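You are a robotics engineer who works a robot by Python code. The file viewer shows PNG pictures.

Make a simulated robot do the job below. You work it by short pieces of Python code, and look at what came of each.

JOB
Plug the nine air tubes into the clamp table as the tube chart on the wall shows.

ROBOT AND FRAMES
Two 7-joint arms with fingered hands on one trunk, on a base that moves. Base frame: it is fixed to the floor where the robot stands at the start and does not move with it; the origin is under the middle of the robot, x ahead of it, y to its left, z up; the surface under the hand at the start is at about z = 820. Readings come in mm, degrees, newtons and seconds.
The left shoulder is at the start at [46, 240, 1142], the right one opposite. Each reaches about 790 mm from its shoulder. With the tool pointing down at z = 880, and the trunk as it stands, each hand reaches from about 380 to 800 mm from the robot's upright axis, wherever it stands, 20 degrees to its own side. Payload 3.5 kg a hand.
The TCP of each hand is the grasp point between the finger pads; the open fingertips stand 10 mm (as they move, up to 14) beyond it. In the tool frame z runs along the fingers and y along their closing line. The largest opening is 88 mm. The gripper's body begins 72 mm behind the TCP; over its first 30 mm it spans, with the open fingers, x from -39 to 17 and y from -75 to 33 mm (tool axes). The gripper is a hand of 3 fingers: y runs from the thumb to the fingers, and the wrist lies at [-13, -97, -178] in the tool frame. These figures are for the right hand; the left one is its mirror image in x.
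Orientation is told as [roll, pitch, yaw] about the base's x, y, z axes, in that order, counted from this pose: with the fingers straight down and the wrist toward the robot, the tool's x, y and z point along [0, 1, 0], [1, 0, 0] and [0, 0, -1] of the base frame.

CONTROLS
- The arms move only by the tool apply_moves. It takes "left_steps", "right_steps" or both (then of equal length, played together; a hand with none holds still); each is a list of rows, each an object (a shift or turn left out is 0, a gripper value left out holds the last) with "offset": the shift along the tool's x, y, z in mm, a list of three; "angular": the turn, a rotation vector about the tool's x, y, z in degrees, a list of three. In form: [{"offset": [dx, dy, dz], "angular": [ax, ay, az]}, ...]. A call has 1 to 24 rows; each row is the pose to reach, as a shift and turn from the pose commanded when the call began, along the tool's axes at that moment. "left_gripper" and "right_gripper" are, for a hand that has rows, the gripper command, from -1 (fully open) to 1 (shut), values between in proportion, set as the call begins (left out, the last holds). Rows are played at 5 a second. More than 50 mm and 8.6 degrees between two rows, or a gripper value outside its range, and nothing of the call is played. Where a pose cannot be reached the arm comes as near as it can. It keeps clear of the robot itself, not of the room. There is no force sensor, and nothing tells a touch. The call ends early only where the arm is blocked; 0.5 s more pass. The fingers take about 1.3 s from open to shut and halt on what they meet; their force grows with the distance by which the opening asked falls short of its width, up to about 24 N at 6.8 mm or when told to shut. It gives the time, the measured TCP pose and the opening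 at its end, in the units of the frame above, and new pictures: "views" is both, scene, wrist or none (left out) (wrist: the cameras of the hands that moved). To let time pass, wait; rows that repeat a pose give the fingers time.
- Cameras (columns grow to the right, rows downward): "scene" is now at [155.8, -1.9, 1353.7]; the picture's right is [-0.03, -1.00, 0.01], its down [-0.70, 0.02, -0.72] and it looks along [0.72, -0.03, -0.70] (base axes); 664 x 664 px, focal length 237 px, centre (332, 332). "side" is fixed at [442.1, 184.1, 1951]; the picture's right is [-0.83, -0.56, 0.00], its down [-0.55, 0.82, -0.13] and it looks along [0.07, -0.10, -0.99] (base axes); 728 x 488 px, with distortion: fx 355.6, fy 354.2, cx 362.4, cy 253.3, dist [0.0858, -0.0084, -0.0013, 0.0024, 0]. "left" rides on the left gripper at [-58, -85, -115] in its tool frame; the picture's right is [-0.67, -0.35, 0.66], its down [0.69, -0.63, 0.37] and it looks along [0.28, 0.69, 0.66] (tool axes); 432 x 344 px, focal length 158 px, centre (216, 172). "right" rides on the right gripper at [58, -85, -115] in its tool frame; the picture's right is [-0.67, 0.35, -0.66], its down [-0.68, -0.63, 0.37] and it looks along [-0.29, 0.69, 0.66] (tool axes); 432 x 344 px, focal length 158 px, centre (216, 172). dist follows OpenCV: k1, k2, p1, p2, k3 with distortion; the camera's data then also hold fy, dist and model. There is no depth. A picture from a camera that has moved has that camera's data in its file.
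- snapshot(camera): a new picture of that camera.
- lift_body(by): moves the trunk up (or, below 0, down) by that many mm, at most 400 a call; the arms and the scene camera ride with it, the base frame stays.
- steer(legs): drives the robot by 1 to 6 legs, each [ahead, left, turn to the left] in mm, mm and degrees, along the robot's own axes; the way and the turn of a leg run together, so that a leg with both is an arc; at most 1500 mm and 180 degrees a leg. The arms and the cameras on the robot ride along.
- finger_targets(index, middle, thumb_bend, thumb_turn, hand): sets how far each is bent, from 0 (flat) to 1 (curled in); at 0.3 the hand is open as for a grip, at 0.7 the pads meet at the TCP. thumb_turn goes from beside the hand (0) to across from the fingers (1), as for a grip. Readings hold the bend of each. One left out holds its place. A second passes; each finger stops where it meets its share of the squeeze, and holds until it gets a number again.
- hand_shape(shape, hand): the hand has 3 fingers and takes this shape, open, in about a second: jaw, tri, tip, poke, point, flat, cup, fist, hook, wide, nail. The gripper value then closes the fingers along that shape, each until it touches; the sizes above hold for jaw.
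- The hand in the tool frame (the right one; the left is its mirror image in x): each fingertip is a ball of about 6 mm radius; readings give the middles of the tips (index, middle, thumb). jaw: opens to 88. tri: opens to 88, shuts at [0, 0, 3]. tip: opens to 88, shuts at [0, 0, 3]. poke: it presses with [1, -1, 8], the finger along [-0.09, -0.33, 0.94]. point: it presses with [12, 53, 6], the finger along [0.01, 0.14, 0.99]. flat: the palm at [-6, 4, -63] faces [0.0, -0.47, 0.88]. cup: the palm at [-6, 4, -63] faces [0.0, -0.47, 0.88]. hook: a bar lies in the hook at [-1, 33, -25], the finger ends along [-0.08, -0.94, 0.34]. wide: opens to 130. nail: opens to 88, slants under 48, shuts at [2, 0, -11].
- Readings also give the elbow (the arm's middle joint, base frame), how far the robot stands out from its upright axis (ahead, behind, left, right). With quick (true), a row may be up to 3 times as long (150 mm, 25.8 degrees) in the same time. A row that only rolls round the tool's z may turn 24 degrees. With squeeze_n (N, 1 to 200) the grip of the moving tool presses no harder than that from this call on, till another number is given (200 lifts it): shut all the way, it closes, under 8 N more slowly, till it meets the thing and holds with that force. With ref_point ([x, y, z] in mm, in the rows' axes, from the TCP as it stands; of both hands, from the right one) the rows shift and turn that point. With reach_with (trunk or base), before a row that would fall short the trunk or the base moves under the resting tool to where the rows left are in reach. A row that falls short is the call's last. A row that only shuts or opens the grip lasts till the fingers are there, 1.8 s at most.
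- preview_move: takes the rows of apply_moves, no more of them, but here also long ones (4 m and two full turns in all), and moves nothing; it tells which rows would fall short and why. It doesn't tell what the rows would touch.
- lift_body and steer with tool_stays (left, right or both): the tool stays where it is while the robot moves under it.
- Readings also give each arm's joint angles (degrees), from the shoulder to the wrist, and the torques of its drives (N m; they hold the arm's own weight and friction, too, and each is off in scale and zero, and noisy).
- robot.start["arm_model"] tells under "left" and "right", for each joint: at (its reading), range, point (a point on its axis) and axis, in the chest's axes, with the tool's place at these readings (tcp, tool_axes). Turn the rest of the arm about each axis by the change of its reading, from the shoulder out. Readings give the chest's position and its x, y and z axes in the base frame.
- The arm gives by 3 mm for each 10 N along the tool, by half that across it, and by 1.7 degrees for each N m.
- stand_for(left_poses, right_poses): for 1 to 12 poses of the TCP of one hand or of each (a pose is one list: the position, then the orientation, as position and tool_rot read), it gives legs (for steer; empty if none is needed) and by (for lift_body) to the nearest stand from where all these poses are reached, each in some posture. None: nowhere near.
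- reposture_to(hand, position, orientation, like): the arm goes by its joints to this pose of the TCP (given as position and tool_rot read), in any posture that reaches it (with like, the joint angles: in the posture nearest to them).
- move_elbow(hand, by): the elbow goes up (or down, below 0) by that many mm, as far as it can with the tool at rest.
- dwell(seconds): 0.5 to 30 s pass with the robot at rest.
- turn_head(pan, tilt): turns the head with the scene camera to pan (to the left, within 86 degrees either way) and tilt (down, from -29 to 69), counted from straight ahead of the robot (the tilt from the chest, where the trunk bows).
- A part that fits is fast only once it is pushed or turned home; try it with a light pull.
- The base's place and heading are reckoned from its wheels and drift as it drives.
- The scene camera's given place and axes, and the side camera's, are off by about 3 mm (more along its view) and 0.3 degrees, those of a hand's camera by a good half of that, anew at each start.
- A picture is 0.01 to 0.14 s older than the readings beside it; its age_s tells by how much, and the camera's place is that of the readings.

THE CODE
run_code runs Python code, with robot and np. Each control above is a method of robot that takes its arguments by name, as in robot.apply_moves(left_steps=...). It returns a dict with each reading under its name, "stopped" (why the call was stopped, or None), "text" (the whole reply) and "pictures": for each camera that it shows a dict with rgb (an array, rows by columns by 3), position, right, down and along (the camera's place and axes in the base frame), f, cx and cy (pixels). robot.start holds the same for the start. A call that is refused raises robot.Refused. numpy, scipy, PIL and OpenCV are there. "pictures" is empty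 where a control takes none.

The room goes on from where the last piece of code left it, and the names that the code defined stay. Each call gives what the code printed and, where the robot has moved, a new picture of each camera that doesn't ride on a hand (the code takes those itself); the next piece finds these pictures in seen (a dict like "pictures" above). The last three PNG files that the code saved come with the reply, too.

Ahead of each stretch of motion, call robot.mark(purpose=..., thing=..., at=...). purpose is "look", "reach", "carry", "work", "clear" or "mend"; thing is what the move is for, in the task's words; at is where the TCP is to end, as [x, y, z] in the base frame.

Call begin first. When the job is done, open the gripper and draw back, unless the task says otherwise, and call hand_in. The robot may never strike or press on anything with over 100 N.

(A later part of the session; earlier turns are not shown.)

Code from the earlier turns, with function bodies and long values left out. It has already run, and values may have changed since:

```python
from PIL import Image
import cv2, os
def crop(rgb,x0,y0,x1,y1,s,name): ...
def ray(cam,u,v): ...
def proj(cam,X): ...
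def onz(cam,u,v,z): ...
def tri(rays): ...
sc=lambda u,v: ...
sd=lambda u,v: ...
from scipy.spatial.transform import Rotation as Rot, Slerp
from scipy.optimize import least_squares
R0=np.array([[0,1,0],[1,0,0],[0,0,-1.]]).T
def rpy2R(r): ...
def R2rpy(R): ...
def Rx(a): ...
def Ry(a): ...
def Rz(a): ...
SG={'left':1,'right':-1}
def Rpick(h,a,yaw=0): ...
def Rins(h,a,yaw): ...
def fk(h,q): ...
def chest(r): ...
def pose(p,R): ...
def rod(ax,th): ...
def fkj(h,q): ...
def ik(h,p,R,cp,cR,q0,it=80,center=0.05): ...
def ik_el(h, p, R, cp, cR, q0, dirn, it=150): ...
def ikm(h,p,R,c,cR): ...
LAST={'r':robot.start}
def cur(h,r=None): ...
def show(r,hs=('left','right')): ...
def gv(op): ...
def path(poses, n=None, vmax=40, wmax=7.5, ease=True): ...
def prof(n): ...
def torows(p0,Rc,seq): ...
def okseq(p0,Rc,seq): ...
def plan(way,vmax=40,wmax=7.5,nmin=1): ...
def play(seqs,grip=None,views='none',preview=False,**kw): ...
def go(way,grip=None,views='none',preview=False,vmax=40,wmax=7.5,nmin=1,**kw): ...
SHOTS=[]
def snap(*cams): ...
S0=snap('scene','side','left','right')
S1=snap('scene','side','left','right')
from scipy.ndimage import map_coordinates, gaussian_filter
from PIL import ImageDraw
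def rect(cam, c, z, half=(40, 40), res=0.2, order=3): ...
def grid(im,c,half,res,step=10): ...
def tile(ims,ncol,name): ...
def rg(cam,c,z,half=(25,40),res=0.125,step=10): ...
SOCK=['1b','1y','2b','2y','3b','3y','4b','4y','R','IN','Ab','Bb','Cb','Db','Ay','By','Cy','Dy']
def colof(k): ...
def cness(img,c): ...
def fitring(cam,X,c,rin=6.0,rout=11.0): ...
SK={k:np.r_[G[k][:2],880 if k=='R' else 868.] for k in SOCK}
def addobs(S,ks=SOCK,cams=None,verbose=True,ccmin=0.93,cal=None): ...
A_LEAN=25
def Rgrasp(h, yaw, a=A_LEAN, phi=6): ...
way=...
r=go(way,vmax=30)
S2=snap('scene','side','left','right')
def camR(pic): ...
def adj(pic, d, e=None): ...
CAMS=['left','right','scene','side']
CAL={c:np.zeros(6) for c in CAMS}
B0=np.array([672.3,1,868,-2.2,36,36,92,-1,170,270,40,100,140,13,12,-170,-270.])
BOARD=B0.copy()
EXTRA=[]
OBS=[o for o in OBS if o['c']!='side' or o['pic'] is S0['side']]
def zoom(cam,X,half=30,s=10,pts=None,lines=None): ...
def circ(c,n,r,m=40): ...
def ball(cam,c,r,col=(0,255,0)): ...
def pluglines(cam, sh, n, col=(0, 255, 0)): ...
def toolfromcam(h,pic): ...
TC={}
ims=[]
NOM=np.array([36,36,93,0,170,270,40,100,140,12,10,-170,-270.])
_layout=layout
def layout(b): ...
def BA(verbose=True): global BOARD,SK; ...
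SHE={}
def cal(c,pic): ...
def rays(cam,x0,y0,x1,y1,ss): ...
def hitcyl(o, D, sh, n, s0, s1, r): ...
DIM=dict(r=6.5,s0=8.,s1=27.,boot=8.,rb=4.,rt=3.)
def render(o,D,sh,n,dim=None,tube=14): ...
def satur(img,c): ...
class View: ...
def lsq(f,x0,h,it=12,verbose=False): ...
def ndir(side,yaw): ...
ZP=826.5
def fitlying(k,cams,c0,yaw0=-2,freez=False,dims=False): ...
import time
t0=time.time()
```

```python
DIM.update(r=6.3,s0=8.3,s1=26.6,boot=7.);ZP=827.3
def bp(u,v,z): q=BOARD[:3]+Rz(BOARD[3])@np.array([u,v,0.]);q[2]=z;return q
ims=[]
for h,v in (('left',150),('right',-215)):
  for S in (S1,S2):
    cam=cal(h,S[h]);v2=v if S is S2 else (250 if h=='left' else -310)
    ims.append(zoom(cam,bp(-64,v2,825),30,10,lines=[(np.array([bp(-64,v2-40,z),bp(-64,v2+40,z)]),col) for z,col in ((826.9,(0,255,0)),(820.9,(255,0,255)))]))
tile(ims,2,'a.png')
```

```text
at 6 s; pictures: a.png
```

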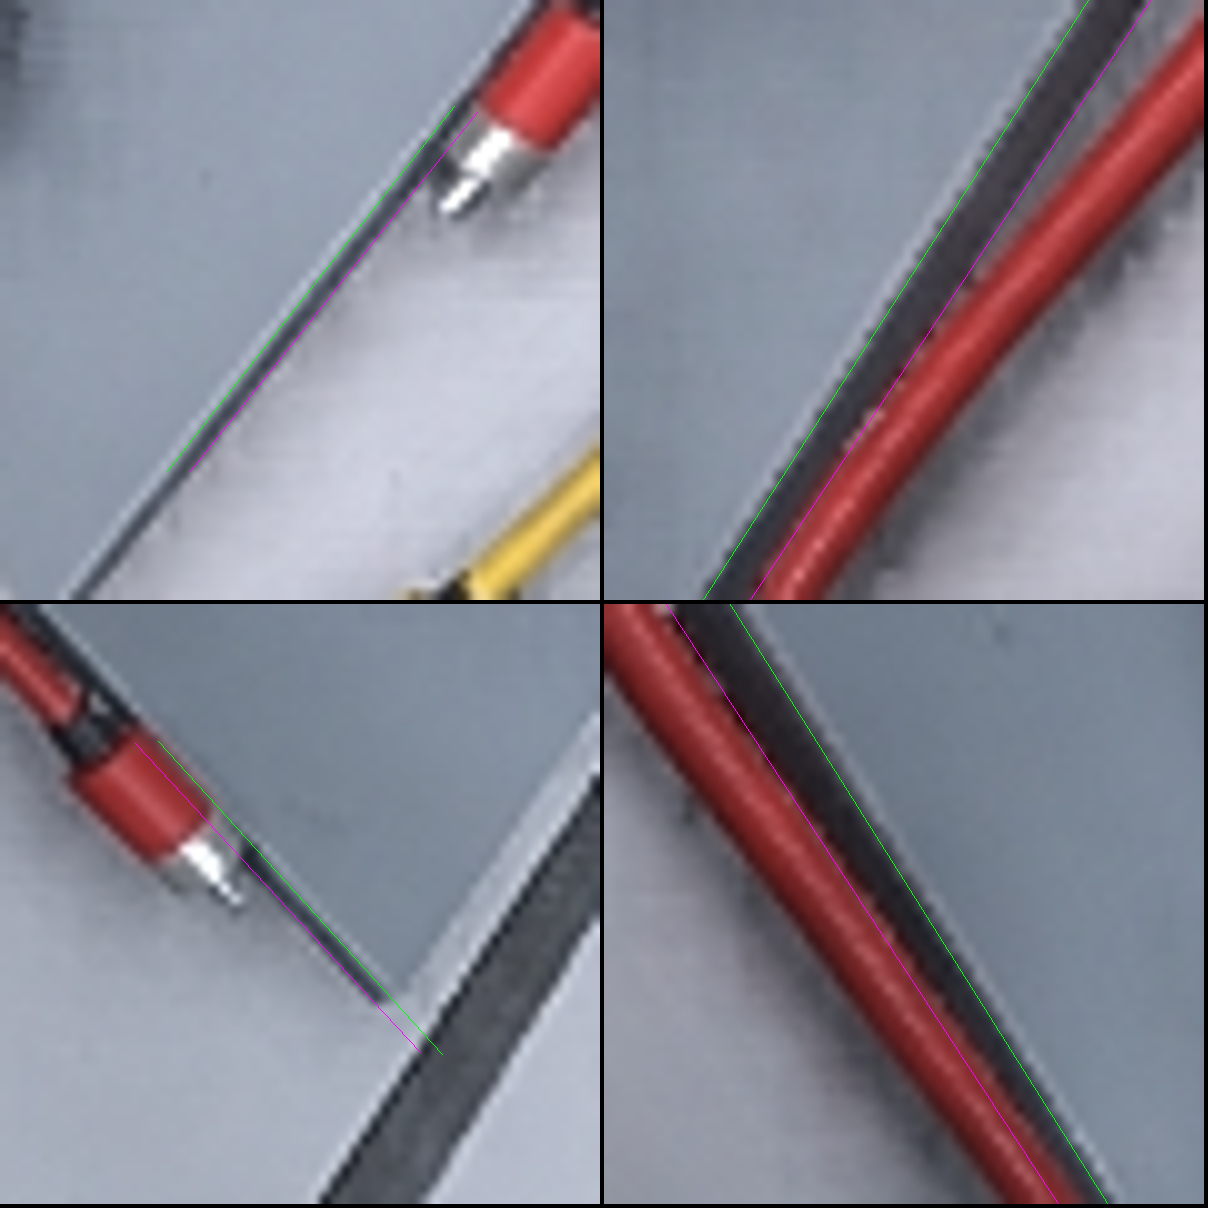

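```python
EST={}
def cur(h,r=None):
    if r is None and h in EST and EST[h][0] is LAST['r']: return EST[h][1].copy(),EST[h][2].copy()
    r=r or LAST['r']; return np.array(r[h+'_position'],float),rpy2R(r[h+'_tool_rot'])
def setest(S):
    for h in SG:
        if h in S:
            p,R=toolfromcam(h,adj(S[h],np.zeros(6),SHE.get(id(S[h])))); EST[h]=(LAST['r'],p,R)
setest(S2)
seqs={}
for h,(px,py) in (('left',(603.45,199.0)),('right',(588.9,-270.1))):
    R=Rgrasp(h,-1.8); idx=R@np.array([-SG[h]*5.0,17.0,3.1]); ty=py-SG[h]*1.5
    edge=bp(-64,py-2.0,0)[0]
    def tcp(x,z): return np.array([x-idx[0],ty,z-idx[2]])
    W=[tcp(px+15,846),tcp(px+14.5,836),tcp(px+13,833.1),tcp(edge+0.5,833.0),tcp(edge-2.8,832.6),tcp(edge-5.8,830.4),tcp(edge-8,827.4)]
    seqs[h]=[(w,R) for w in W]; print(h,edge,cur(h)[0],np.array(W))
robot.mark(purpose='reach',thing='red tube',at=[float(x) for x in seqs['right'][-1][0]])
r=play(seqs,grip={'left':gv(22),'right':gv(22)}); show(r)
S3=snap('left','right')
for h in SG: print(h,toolfromcam(h,S3[h])[0]-seqs[h][-1][0])
def tipsw(h,S):
    p,R=toolfromcam(h,S[h]);return np.array(LAST['r'][h+'_fingertips'])@R.T+p
tile([zoom(cal(h,S3[h]),toolfromcam(h,S3[h])[0],40,8,lines=[ball(cal(h,S3[h]),t,6) for t in tipsw(h,S3)]) for h in SG],2,'a.png')
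for h in SG: print(tipsw(h,S3))
```

```text
left 613.322254394205 [601.5 197.  861. ] [[601.1 197.5 849.1]
 [600.6 197.5 839.1]
 [599.1 197.5 836.2]
 [596.5 197.5 836.1]
 [593.2 197.5 835.7]
 [590.2 197.5 833.5]
 [588.  197.5 830.5]]
right 596.7421311437406 [ 589.2 -269.8  859.2] [[ 586.4 -268.6  849.1]
 [ 585.9 -268.6  839.1]
 [ 584.4 -268.6  836.2]
 [ 579.7 -268.6  836.1]
 [ 576.4 -268.6  835.7]
 [ 573.4 -268.6  833.5]
 [ 571.2 -268.6  830.5]]
t 8.3 stopped None chest [59.7, 0.1, 1144.8]
left [587.3, 198.8, 832.3] [24.9, -6.1, -1.8] open 24.2 tips [[-5.8, 16.9, 3.2], [9.6, 17.4, 2.6], [-0.8, -17.4, 2.4]] elb [326.9, 387.8, 985.9] q [51.3, 41.9, -54.9, 105.5, 46.1, -111.8, 89.9]
right [571.0, -267.2, 837.9] [-25.0, -7.1, -1.8] open 22.6 tips [[3.9, 20.6, 3.9], [-9.8, 17.1, 4.3], [-0.3, -16.2, 3.5]] elb [317.6, -441.0, 1051.6] q [57.6, 58.3, -67.2, 112.1, 50.4, -104.3, 99.6]
left [-1.3  0.   1.1]
right [2.1 1.3 7.1]
[[603.9 193.1 828.1]
 [604.1 206.8 835.1]
 [569.6 198.4 827.3]]
[[ 594.5 -266.   835. ]
 [ 590.  -278.5  840. ]
 [ 557.6 -268.6  832.6]]
at 8 s; pictures: scene, side, a.png
```

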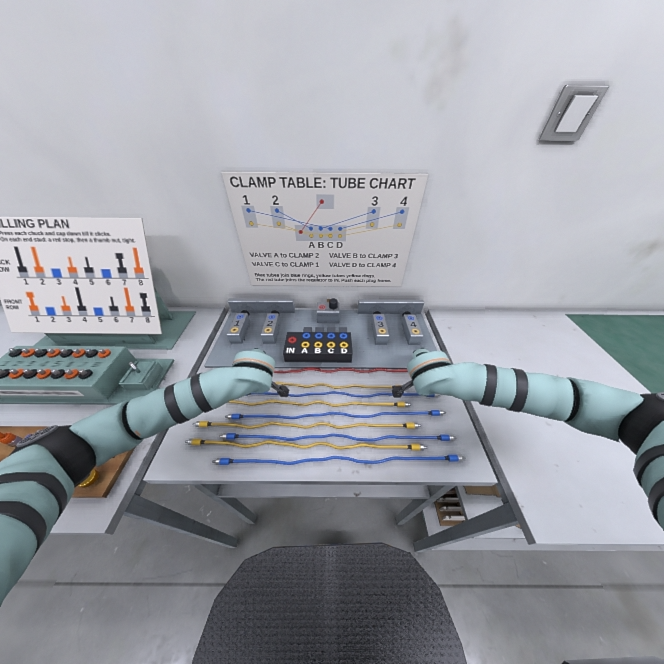

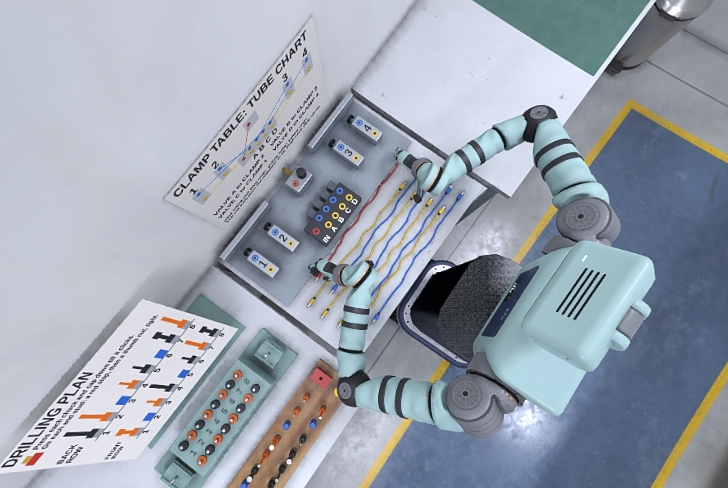

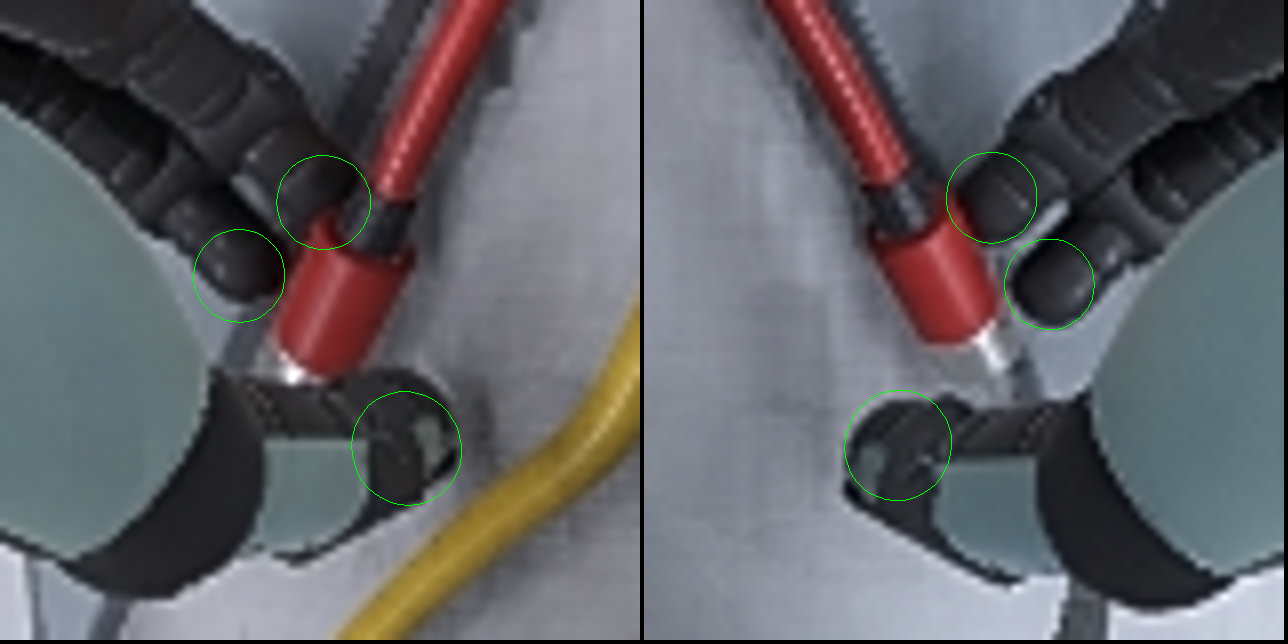

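```python
with np.printoptions(precision=2):
    print(fitlying('rL',[cal('left',S3['left'])],[591,199,ZP]))
    print(fitlying('rR',[cal('right',S3['right'])],[585,-270,ZP]))
ims=[]
for h,k,c in (('left','rL',[591,199,ZP]),('right','rR',[585,-270,ZP])):
    cam=cal(h,S3[h]); c,yaw,*_=fitlying(k,[cam],c);n=ndir(k[-1],yaw)
    ims.append(zoom(cam,c,40,8,lines=pluglines(cam,c+17.5*n,n)+[(np.array([bp(-64,c[1]-60,z),bp(-64,c[1]+60,z)]),col) for z,col in ((826.9,(0,255,0)),(820.9,(255,0,255)))]))
tile(ims,2,'a.png')
print(LAST['r']['right_joint torques'],LAST['r']['left_joint torques'],LAST['r']['right_bend'],LAST['r']['left_bend'])
```

```text
(array([593.33, 197.61, 827.3 ]), np.float64(1.2040114379803133), array([593.33, 197.61,   1.2 ]), array([0.05, 0.05, 0.21]), [np.float64(0.952)])
(array([ 587.02, -270.16,  827.3 ]), np.float64(-2.1929794023310363), array([ 587.02, -270.16,   -2.19]), array([0.04, 0.05, 0.18]), [np.float64(0.969)])
[2.11, 1.74, -0.42, 1.22, 2.5, 1.5, -0.04] [8.23, 3.35, 3.55, 2.37, -0.15, 0.05, -0.2] [0.56, 0.59, 0.6, 1.0] [0.6, 0.6, 0.59, 1.0]
at 8 s; pictures: a.png
```

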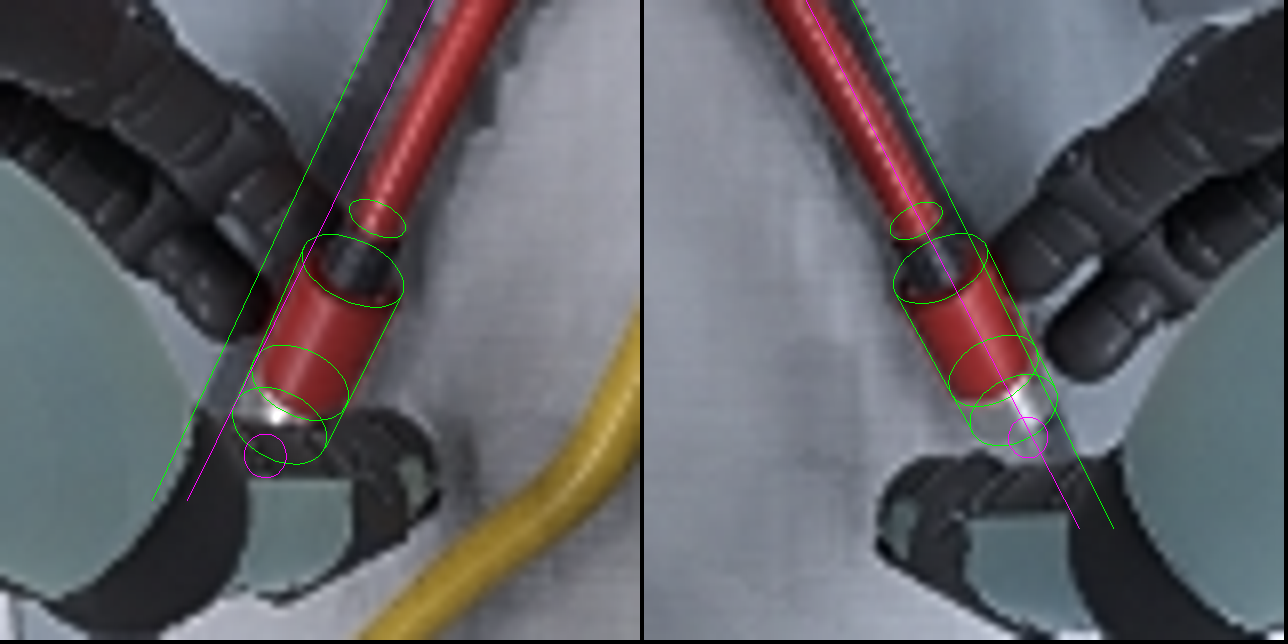

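```python
CMD={h:seqs[h][-1] for h in SG}
def usecmd(*hs):
    for h in hs: EST[h]=(LAST['r'],CMD[h][0].copy(),CMD[h][1].copy())
_play=play
def play(seqs,grip=None,views='none',preview=False,**kw):
    r=_play(seqs,grip,views,preview,**kw)
    if not preview:
        for h in seqs: CMD[h]=seqs[h][-1]
    return r
def tq(): print('torques',{h:LAST['r'][h+'_joint torques'] for h in SG})
usecmd('right')
h='right';R=Rgrasp(h,-1.8); idx=R@np.array([5.0,17.0,3.1]); ty=-268.6;edge=bp(-64,-272.1,0)[0]
W=[tcp(edge-1,835.5),tcp(edge+3.5,834),tcp(edge+2,831.6),tcp(edge-1.5,831.0),tcp(edge-3.8,829.3),tcp(edge-5.5,827.3),tcp(edge-8,826.6)]
robot.mark(purpose='mend',thing='red tube',at=[float(x) for x in W[-1]])
r=play({h:[(w,R) for w in W]}); show(r);tq()
S4=snap('left','right')
for h in SG: print(h,toolfromcam(h,S4[h])[0]-CMD[h][0],tipsw(h,S4))
ims=[];PL={}
for h,k,c in (('left','rL',[593,198,ZP]),('right','rR',[579,-270,ZP])):
    cam=cal(h,S4[h]); c,yaw,x,s,cc=fitlying(k,[cam],c);n=ndir(k[-1],yaw);PL[h]=(c,yaw);print(c,yaw,cc)
    ims.append(zoom(cam,c,40,8,lines=pluglines(cam,c+17.5*n,n)))
tile(ims,2,'a.png')
```

```text
t 10.2 stopped None chest [60.4, -0.0, 1145.5]
left [587.4, 198.1, 832.3] [25.0, -5.9, -1.9] open 22.0 tips [[-5.8, 16.9, 3.2], [9.6, 17.4, 2.6], [0.5, -17.2, 2.1]] elb [325.6, 388.1, 989.1] q [51.4, 41.9, -54.8, 105.7, 46.4, -112.1, 89.8]
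right [570.0, -267.5, 830.5] [-25.0, -6.0, -1.7] open 20.2 tips [[4.9, 17.9, 3.8], [-9.8, 17.1, 4.3], [-1.0, -15.4, 2.1]] elb [316.2, -444.8, 1051.8] q [57.1, 58.0, -67.1, 111.8, 50.8, -104.1, 99.1]
torques {'left': [7.44, 3.53, 3.39, 2.67, -0.13, 0.1, -0.11], 'right': [8.92, 4.63, 3.8, 1.22, 0.31, 0.28, 0.01]}
left [-0.3  0.4  0.9] [[605.  193.5 827.8]
 [605.2 207.2 834.8]
 [570.8 199.8 827.9]]
right [-2.   0.   1.4] [[ 587.6 -266.3  827.5]
 [ 585.8 -279.8  833.2]
 [ 554.  -269.9  828.1]]
[592.9 197.5 827.3] 0.7419222924748541 [np.float64(0.956)]
[ 574.8 -269.8  827.3] -5.665025829918204 [np.float64(0.954)]
at 10 s; pictures: scene, side, a.png
```

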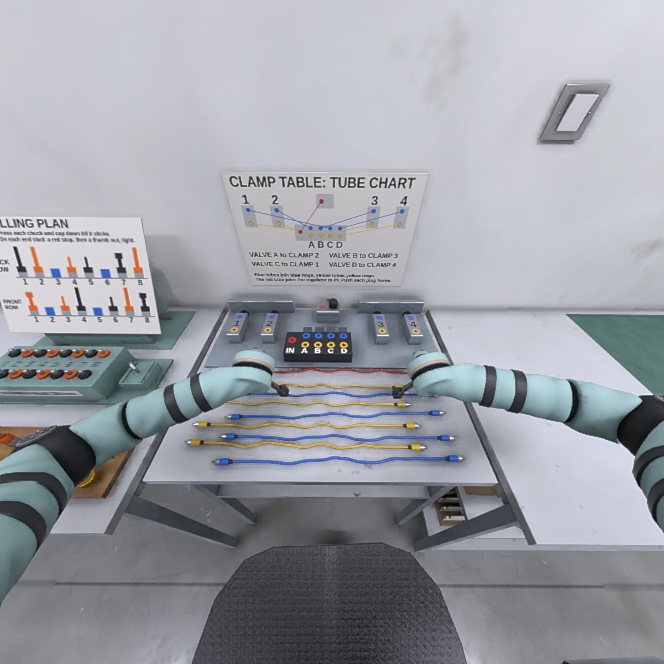

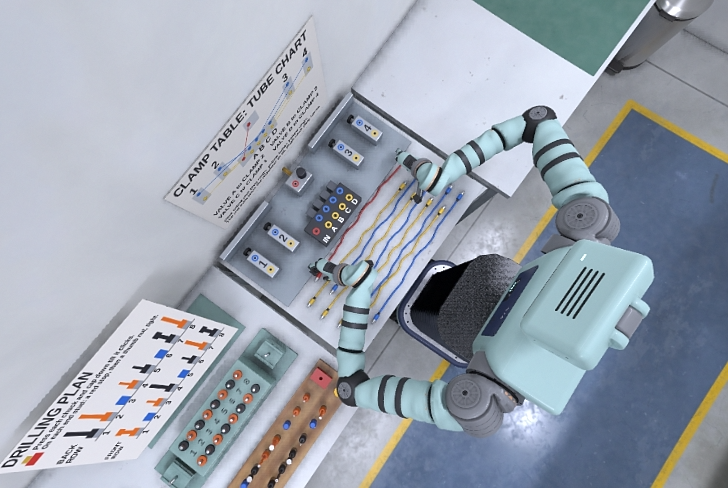

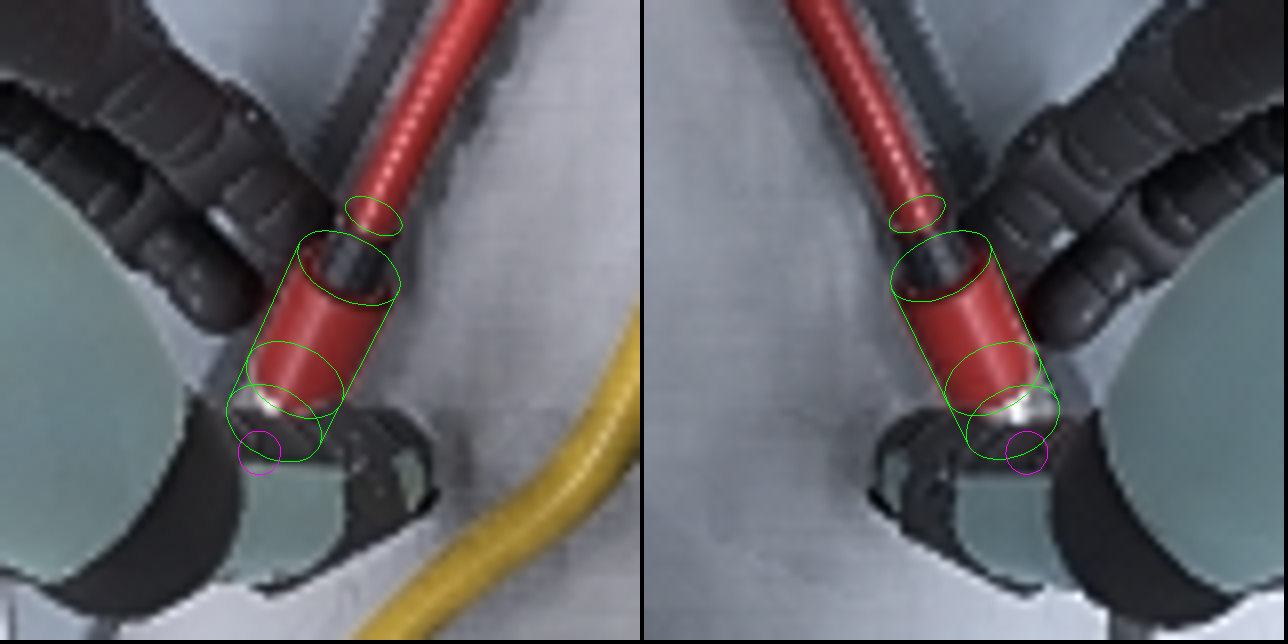

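```python
usecmd('left','right')
seqs={'left':[(CMD['left'][0]+[4,-1.2,-0.6],CMD['left'][1])]*3,'right':[(CMD['right'][0]+[4,1.4,0.8],CMD['right'][1])]*3}
robot.mark(purpose='reach',thing='red tube',at=[float(x) for x in seqs['right'][-1][0]])
r=play(seqs,grip={'left':1,'right':1}); show(r);tq();print(r['left_bend'],r['right_bend'])
S5=snap('left','right')
tile([zoom(cal(h,S5[h]),toolfromcam(h,S5[h])[0],40,8,lines=[ball(cal(h,S5[h]),t,6) for t in tipsw(h,S5)]) for h in SG],2,'a.png')
for h in SG: print(h,toolfromcam(h,S5[h])[0]-CMD[h][0],tipsw(h,S5))
```

```text
t 11.3 stopped None chest [60.8, -0.8, 1145.1]
left [592.0, 196.0, 832.3] [25.0, -6.0, -1.8] open 5.0 tips [[-4.3, 8.4, 3.9], [8.5, 6.4, 2.0], [0.5, -12.5, 3.0]] elb [326.1, 384.9, 987.3] q [51.9, 41.4, -54.9, 104.6, 46.0, -111.5, 89.5]
right [574.5, -266.9, 833.1] [-25.0, -6.0, -1.7] open 3.0 tips [[5.4, 9.0, 3.8], [-9.9, 6.9, 2.7], [-2.3, -11.6, 2.6]] elb [317.3, -438.5, 1051.9] q [57.5, 57.6, -67.0, 110.9, 50.8, -103.8, 98.6]
torques {'left': [7.04, 3.7, 2.96, 3.19, 0.18, 0.22, -0.15], 'right': [8.2, 4.48, 3.88, 1.88, 0.28, 0.29, 0.11]}
[0.66, 0.69, 0.67, 1.0] [0.67, 0.69, 0.68, 1.0]
left [ 0.1 -0.   2.5] [[600.9 193.7 827.9]
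 [598.5 204.6 834.8]
 [580.  198.4 828.6]]
right [-1.5  1.3  1.9] [[ 583.4 -262.9  827.7]
 [ 580.1 -276.2  834.9]
 [ 562.2 -268.7  829.8]]
at 11 s; pictures: scene, side, a.png
```

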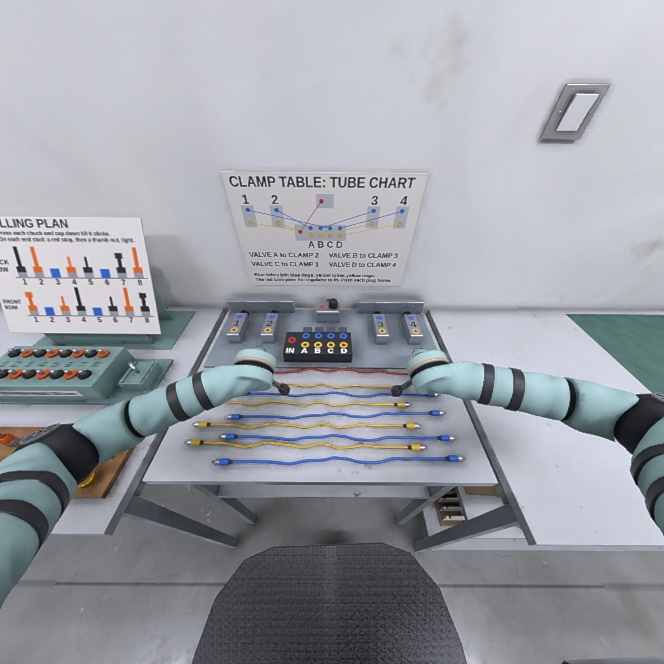

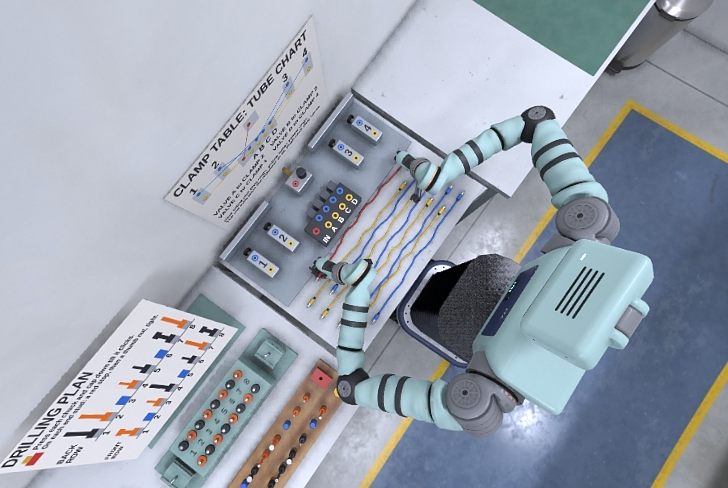

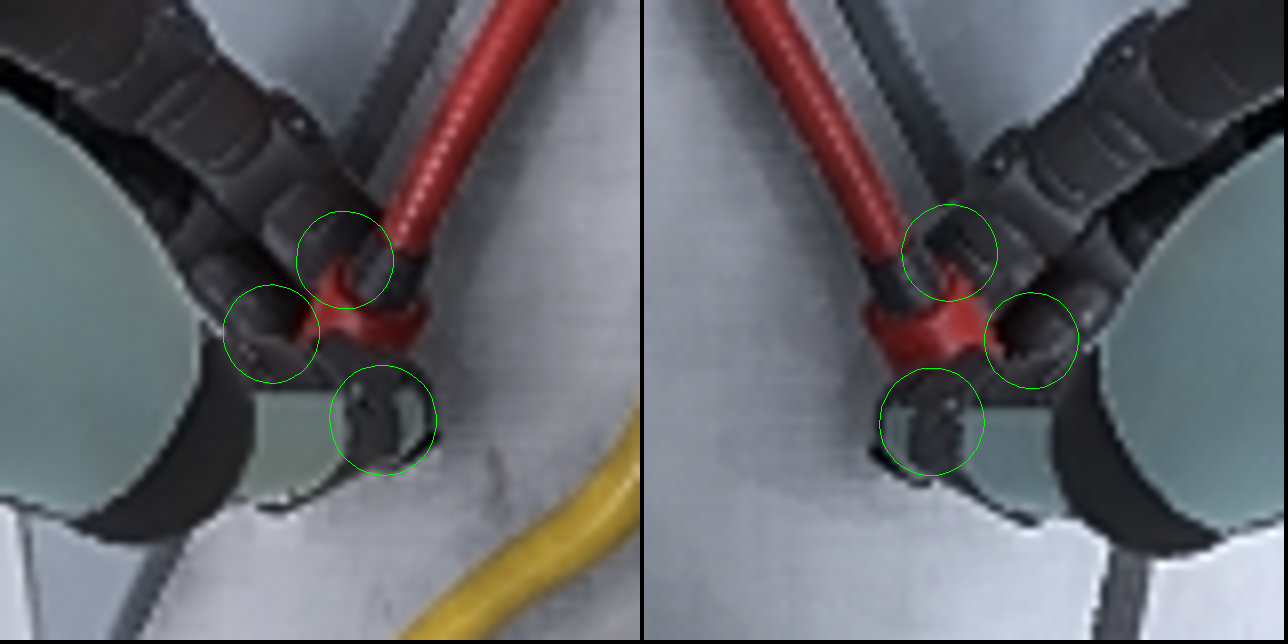

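```python
def Rfor(h,nt,psi):
    # tool rotation with plug nose nt (tool axes) straight down; psi: 0 = fingers point inward, 90 = forward
    nt=np.array(nt)/np.linalg.norm(nt);z=np.array([0,0,1.]);u=z-(z@nt)*nt;u/=np.linalg.norm(u)
    U=np.array([np.sin(np.radians(psi)),-SG[h]*np.cos(np.radians(psi)),0]);D=np.array([0,0,-1.])
    return np.array([D,U,np.cross(D,U)]).T@np.array([nt,u,np.cross(nt,u)])
def nt0(h,a=A_LEAN): return np.array([SG[h]*np.cos(np.radians(a)),0,np.sin(np.radians(a))])
def virt(h,p,R):
    Rc=R@TC[h]['R'];return dict(position=p+R@TC[h]['p'],right=Rc[:,0],down=Rc[:,1],along=Rc[:,2],f=157.9,cx=216,cy=172)
for pl,yl,pr,yr in [([720,130,960],20,[660,-100,960],0),([700,130,960],0,[700,-100,960],0),([720,120,960],20,[700,-90,960],20),([700,110,960],10,[700,-80,960],10),([790,30,930],45,[640,-130,930],0)]:
    Rl=Rfor('left',nt0('left'),yl);Rr=Rfor('right',nt0('right'),yr);pl=np.array(pl,float);pr=np.array(pr,float)
    print(pl,yl,pr,yr,'L sees',proj(virt('left',pl,Rl),pr-[0,0,20]),'R sees',proj(virt('right',pr,Rr),pl-[0,0,20]))
```

```text
[720. 130. 960.] 20 [ 660. -100.  960.] 0 L sees [[429.4 306.1]] R sees [[125.1 179.8]]
[700. 130. 960.] 0 [ 700. -100.  960.] 0 L sees [[333.2 203.3]] R sees [[ 99.1 202.9]]
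[720. 120. 960.] 20 [700. -90. 960.] 20 L sees [[381.  262.7]] R sees [[ 76.3 232.5]]
[700. 110. 960.] 10 [700. -80. 960.] 10 L sees [[337.4 222.3]] R sees [[ 94.9 221.8]]
[790.  30. 930.] 45 [ 640. -130.  930.] 0 L sees [[1201.7 2345.3]] R sees [[175.4 151.7]]
at 11 s; pictures: none, as the robot has not moved
```

```python
usecmd('left','right')
NT={h:CMD[h][1].T@ndir('L' if h=='left' else 'R',-1.8) for h in SG};print(NT)
def mid(Ra,Rb,s): return Slerp([0,1],Rot.from_matrix([Ra,Rb]))(s).as_matrix()
way={}
for h,p1,psi in (('left',[730,125,960],15),('right',[705,-85,960],8)):
    p0,R0_=CMD[h];R1=Rfor(h,NT[h],psi)
    way[h]=[(p0+[-3,-SG[h]*2,22],R0_),(p0+[8,-SG[h]*18,70],mid(R0_,R1,.2)),(np.array(p1,float),R1)]
print(go(way,preview=True)['text'])
robot.mark(purpose='carry',thing='red tube',at=[730,125,960])
r=go(way); show(r);tq()
S6=snap('scene','side','left','right')
crop(S6['left']['rgb'],0,0,432,344,3,'a.png')
crop(S6['right']['rgb'],0,0,432,344,3,'b.png')
crop(S6['scene']['rgb'],200,220,460,400,5,'c.png')
for h in SG: print(h,toolfromcam(h,S6[h])[0]-CMD[h][0])
```

```text
{'left': array([0.9, 0. , 0.4]), 'right': array([-0.9, -0. ,  0.4])}
every row is in reach
left fingertips at the last pose, as now bent (base frame): [[740.0, 122.0, 963.0], [736.0, 128.0, 951.0], [719.0, 120.0, 958.0]]
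right fingertips at the last pose, as now bent (base frame): [[713.0, -80.0, 962.0], [710.0, -86.0, 950.0], [693.0, -81.0, 956.0]]
t 14.7 stopped None chest [63.6, -0.4, 1144.6]
left [729.6, 125.5, 960.1] [-65.4, -0.1, 14.9] open 0.1 tips [[-4.2, -3.8, 0.2], [11.2, 4.8, 3.2], [3.1, 3.3, -1.6]] elb [326.6, 362.6, 968.7] q [48.5, 33.9, -20.6, 78.7, 72.0, -42.3, 68.6]
right [704.0, -84.8, 959.3] [64.8, 0.0, -7.9] open 0.4 tips [[5.2, -3.3, -0.1], [-9.3, 6.3, 3.2], [-3.1, 2.0, -0.9]] elb [340.9, -393.1, 1008.7] q [55.7, 43.9, -41.6, 82.0, 78.9, -29.2, 71.4]
torques {'left': [10.46, 5.62, 3.13, 4.38, -0.07, 0.41, -0.21], 'right': [13.44, 4.74, 5.61, 2.85, -0.05, 0.61, 0.05]}
left [-0.1  1.3 -0.2]
right [0.4 1.  0.3]
at 15 s; pictures: scene, side, a.png, b.png, c.png
```

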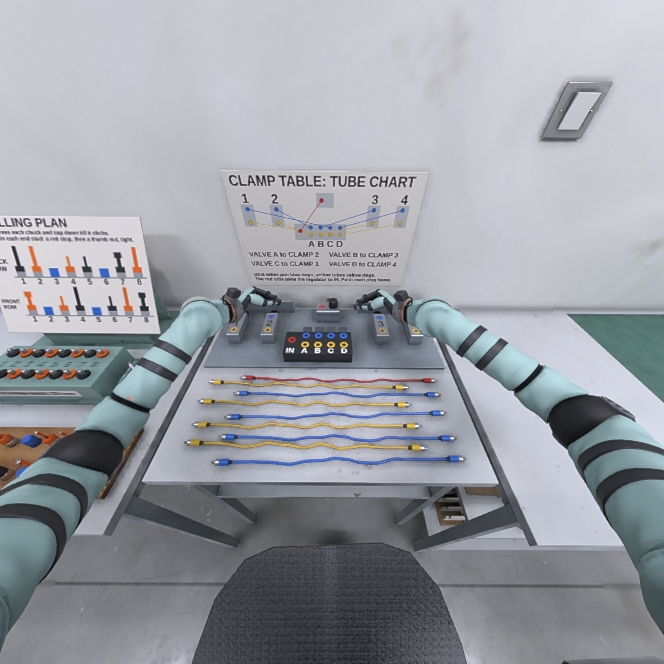

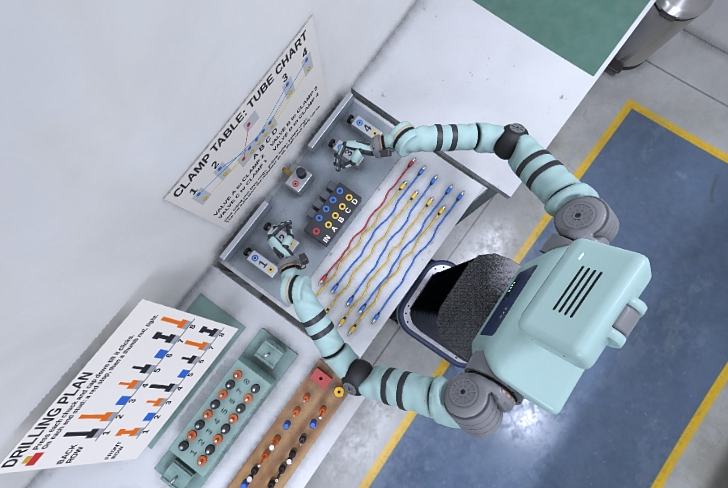

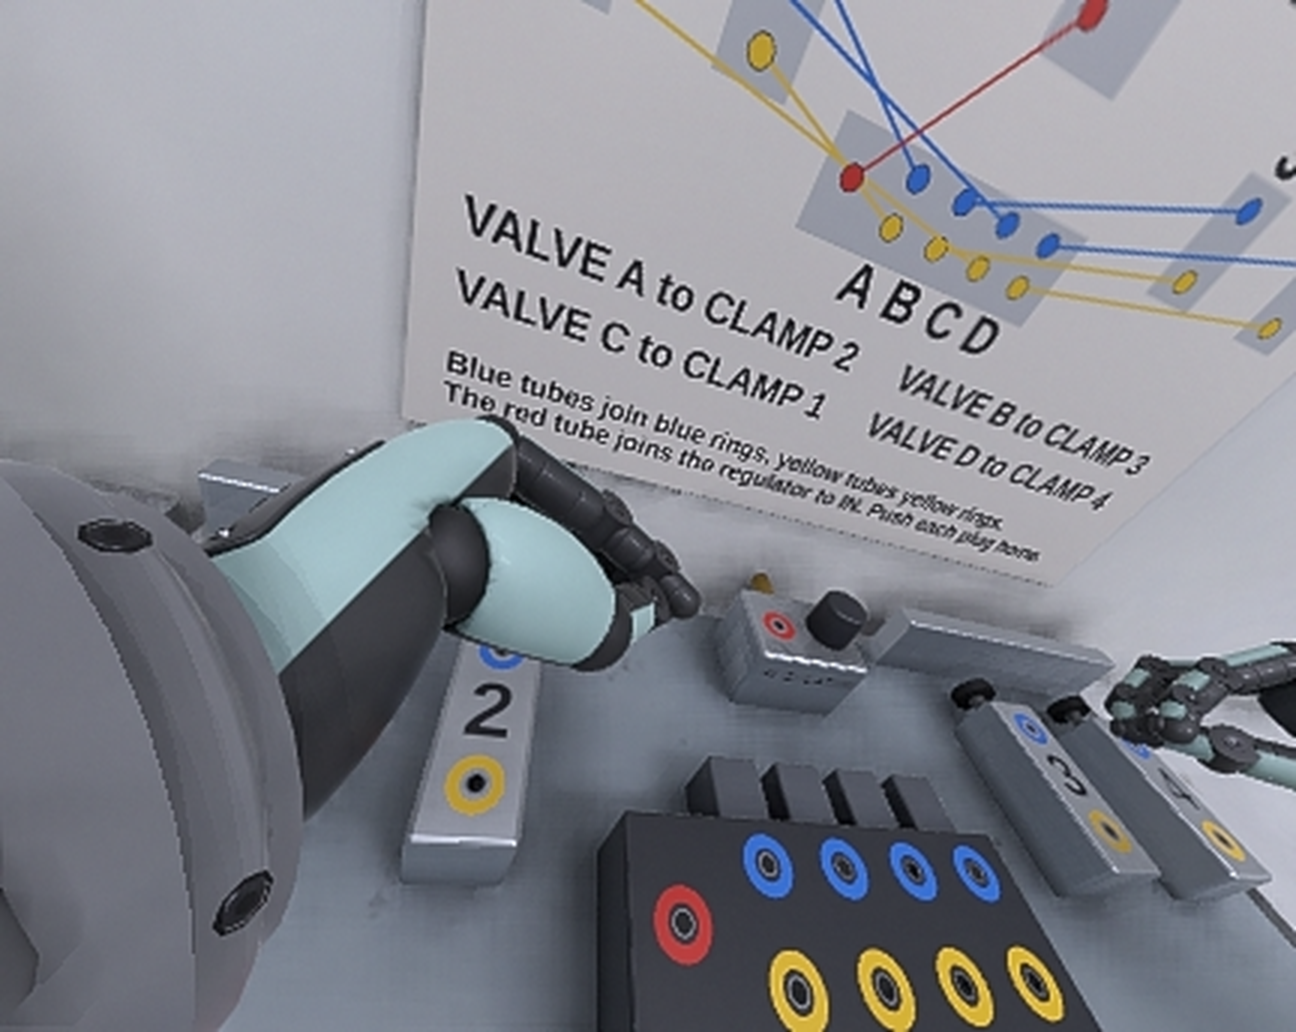

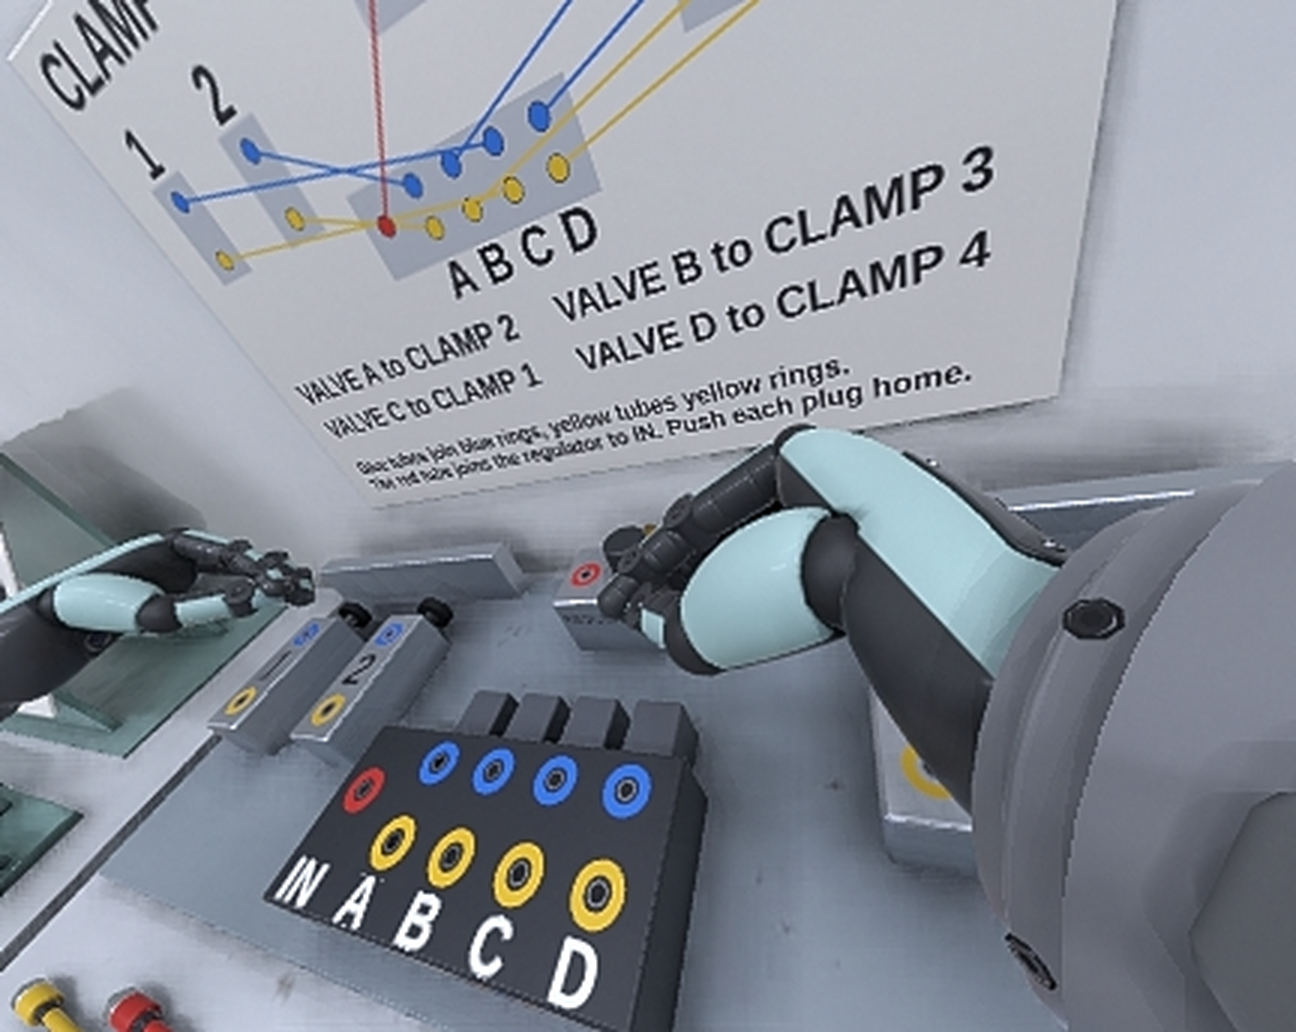

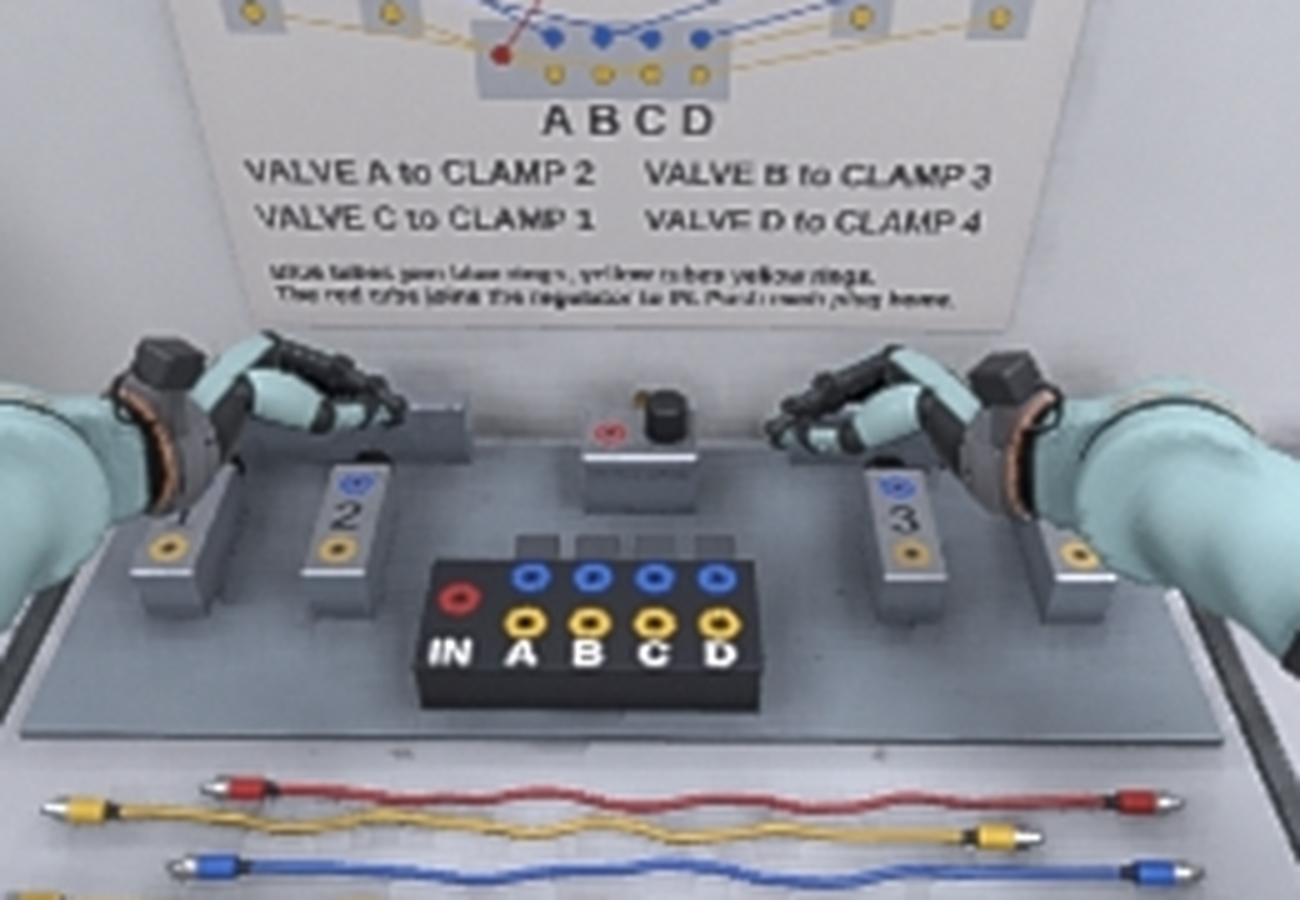

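```python
addobs(S6,cams=('left','right'),cal=cal,ccmin=0.97)
BA(False)
robot.mark(purpose='mend',thing='red tube',at=[705,-85,960])
r=robot.hand_shape(shape='tip',hand='right');LAST['r']=r;show(r);print(r['right_bend'])
S7=snap('left','right')
crop(S7['left']['rgb'],300,160,432,300,8,'a.png')
crop(S7['right']['rgb'],120,100,360,300,5,'b.png')
```

```text
left 3b(1.2,0.8|0.98) 3y(1.1,0.8|0.98) 4y(1.1,-0.0|0.98) R(0.9,1.6|0.99) IN(0.4,1.9|0.98) Ab(0.4,1.8|0.99) Bb(0.5,1.7|0.99) Cb(0.6,1.6|0.99) Db(0.7,1.4|0.99)
right 1b(-0.4,-2.0|0.98) 1y(0.4,-1.1|0.98) 2b(-0.3,-0.6|0.97) 2y(0.1,-0.6|0.98) R(-1.2,0.5|0.98) IN(0.5,0.0|0.98) Ab(0.2,0.3|0.98) Bb(0.1,0.7|0.98) Cb(0.1,1.0|0.98) Db(-0.0,1.3|0.98) Ay(0.5,0.4|0.98) By(0.5,0.7|0.98) Cy(0.4,1.0|0.97) Dy(0.4,1.3|0.97)
board [670.05   1.33 868.64  -2.  ] sd [1.13 0.28 0.3  0.04]
left [ 0.29  0.07  2.67 -0.14  0.07  0.21] [0.4  0.7  0.95 0.05 0.04 0.05]
right [-0.39 -0.56 -0.73 -0.09 -0.1  -0.1 ] [0.42 0.74 0.93 0.04 0.04 0.04]
scene [-1.34  1.74 -1.51  0.1   0.13 -0.07] [0.61 0.98 0.95 0.06 0.05 0.04]
side [-0.    0.74 -4.21 -0.07  0.09 -0.16] [2.17 1.78 0.8  0.09 0.11 0.05]
t 15.6 stopped None chest [63.9, -0.4, 1144.5]
left [730.3, 125.8, 960.0] [-65.3, 0.1, 14.9] open 0.1 tips [[-4.2, -3.8, 0.2], [11.2, 4.8, 3.2], [3.1, 3.3, -1.6]] elb [326.6, 362.6, 968.7] q [48.4, 33.9, -20.6, 78.7, 71.9, -42.3, 68.6]
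right [704.7, -84.9, 959.3] [64.8, 0.0, -8.0] open 78.1 tips [[1.1, 46.8, 3.2], [-6.9, -3.7, -37.7], [-0.6, -44.5, 3.5]] elb [340.9, -393.1, 1008.7] q [55.6, 43.9, -41.6, 82.1, 78.7, -29.2, 71.6]
[0.33, 0.92, 0.35, 0.99]
at 16 s; pictures: scene, side, a.png, b.png
```

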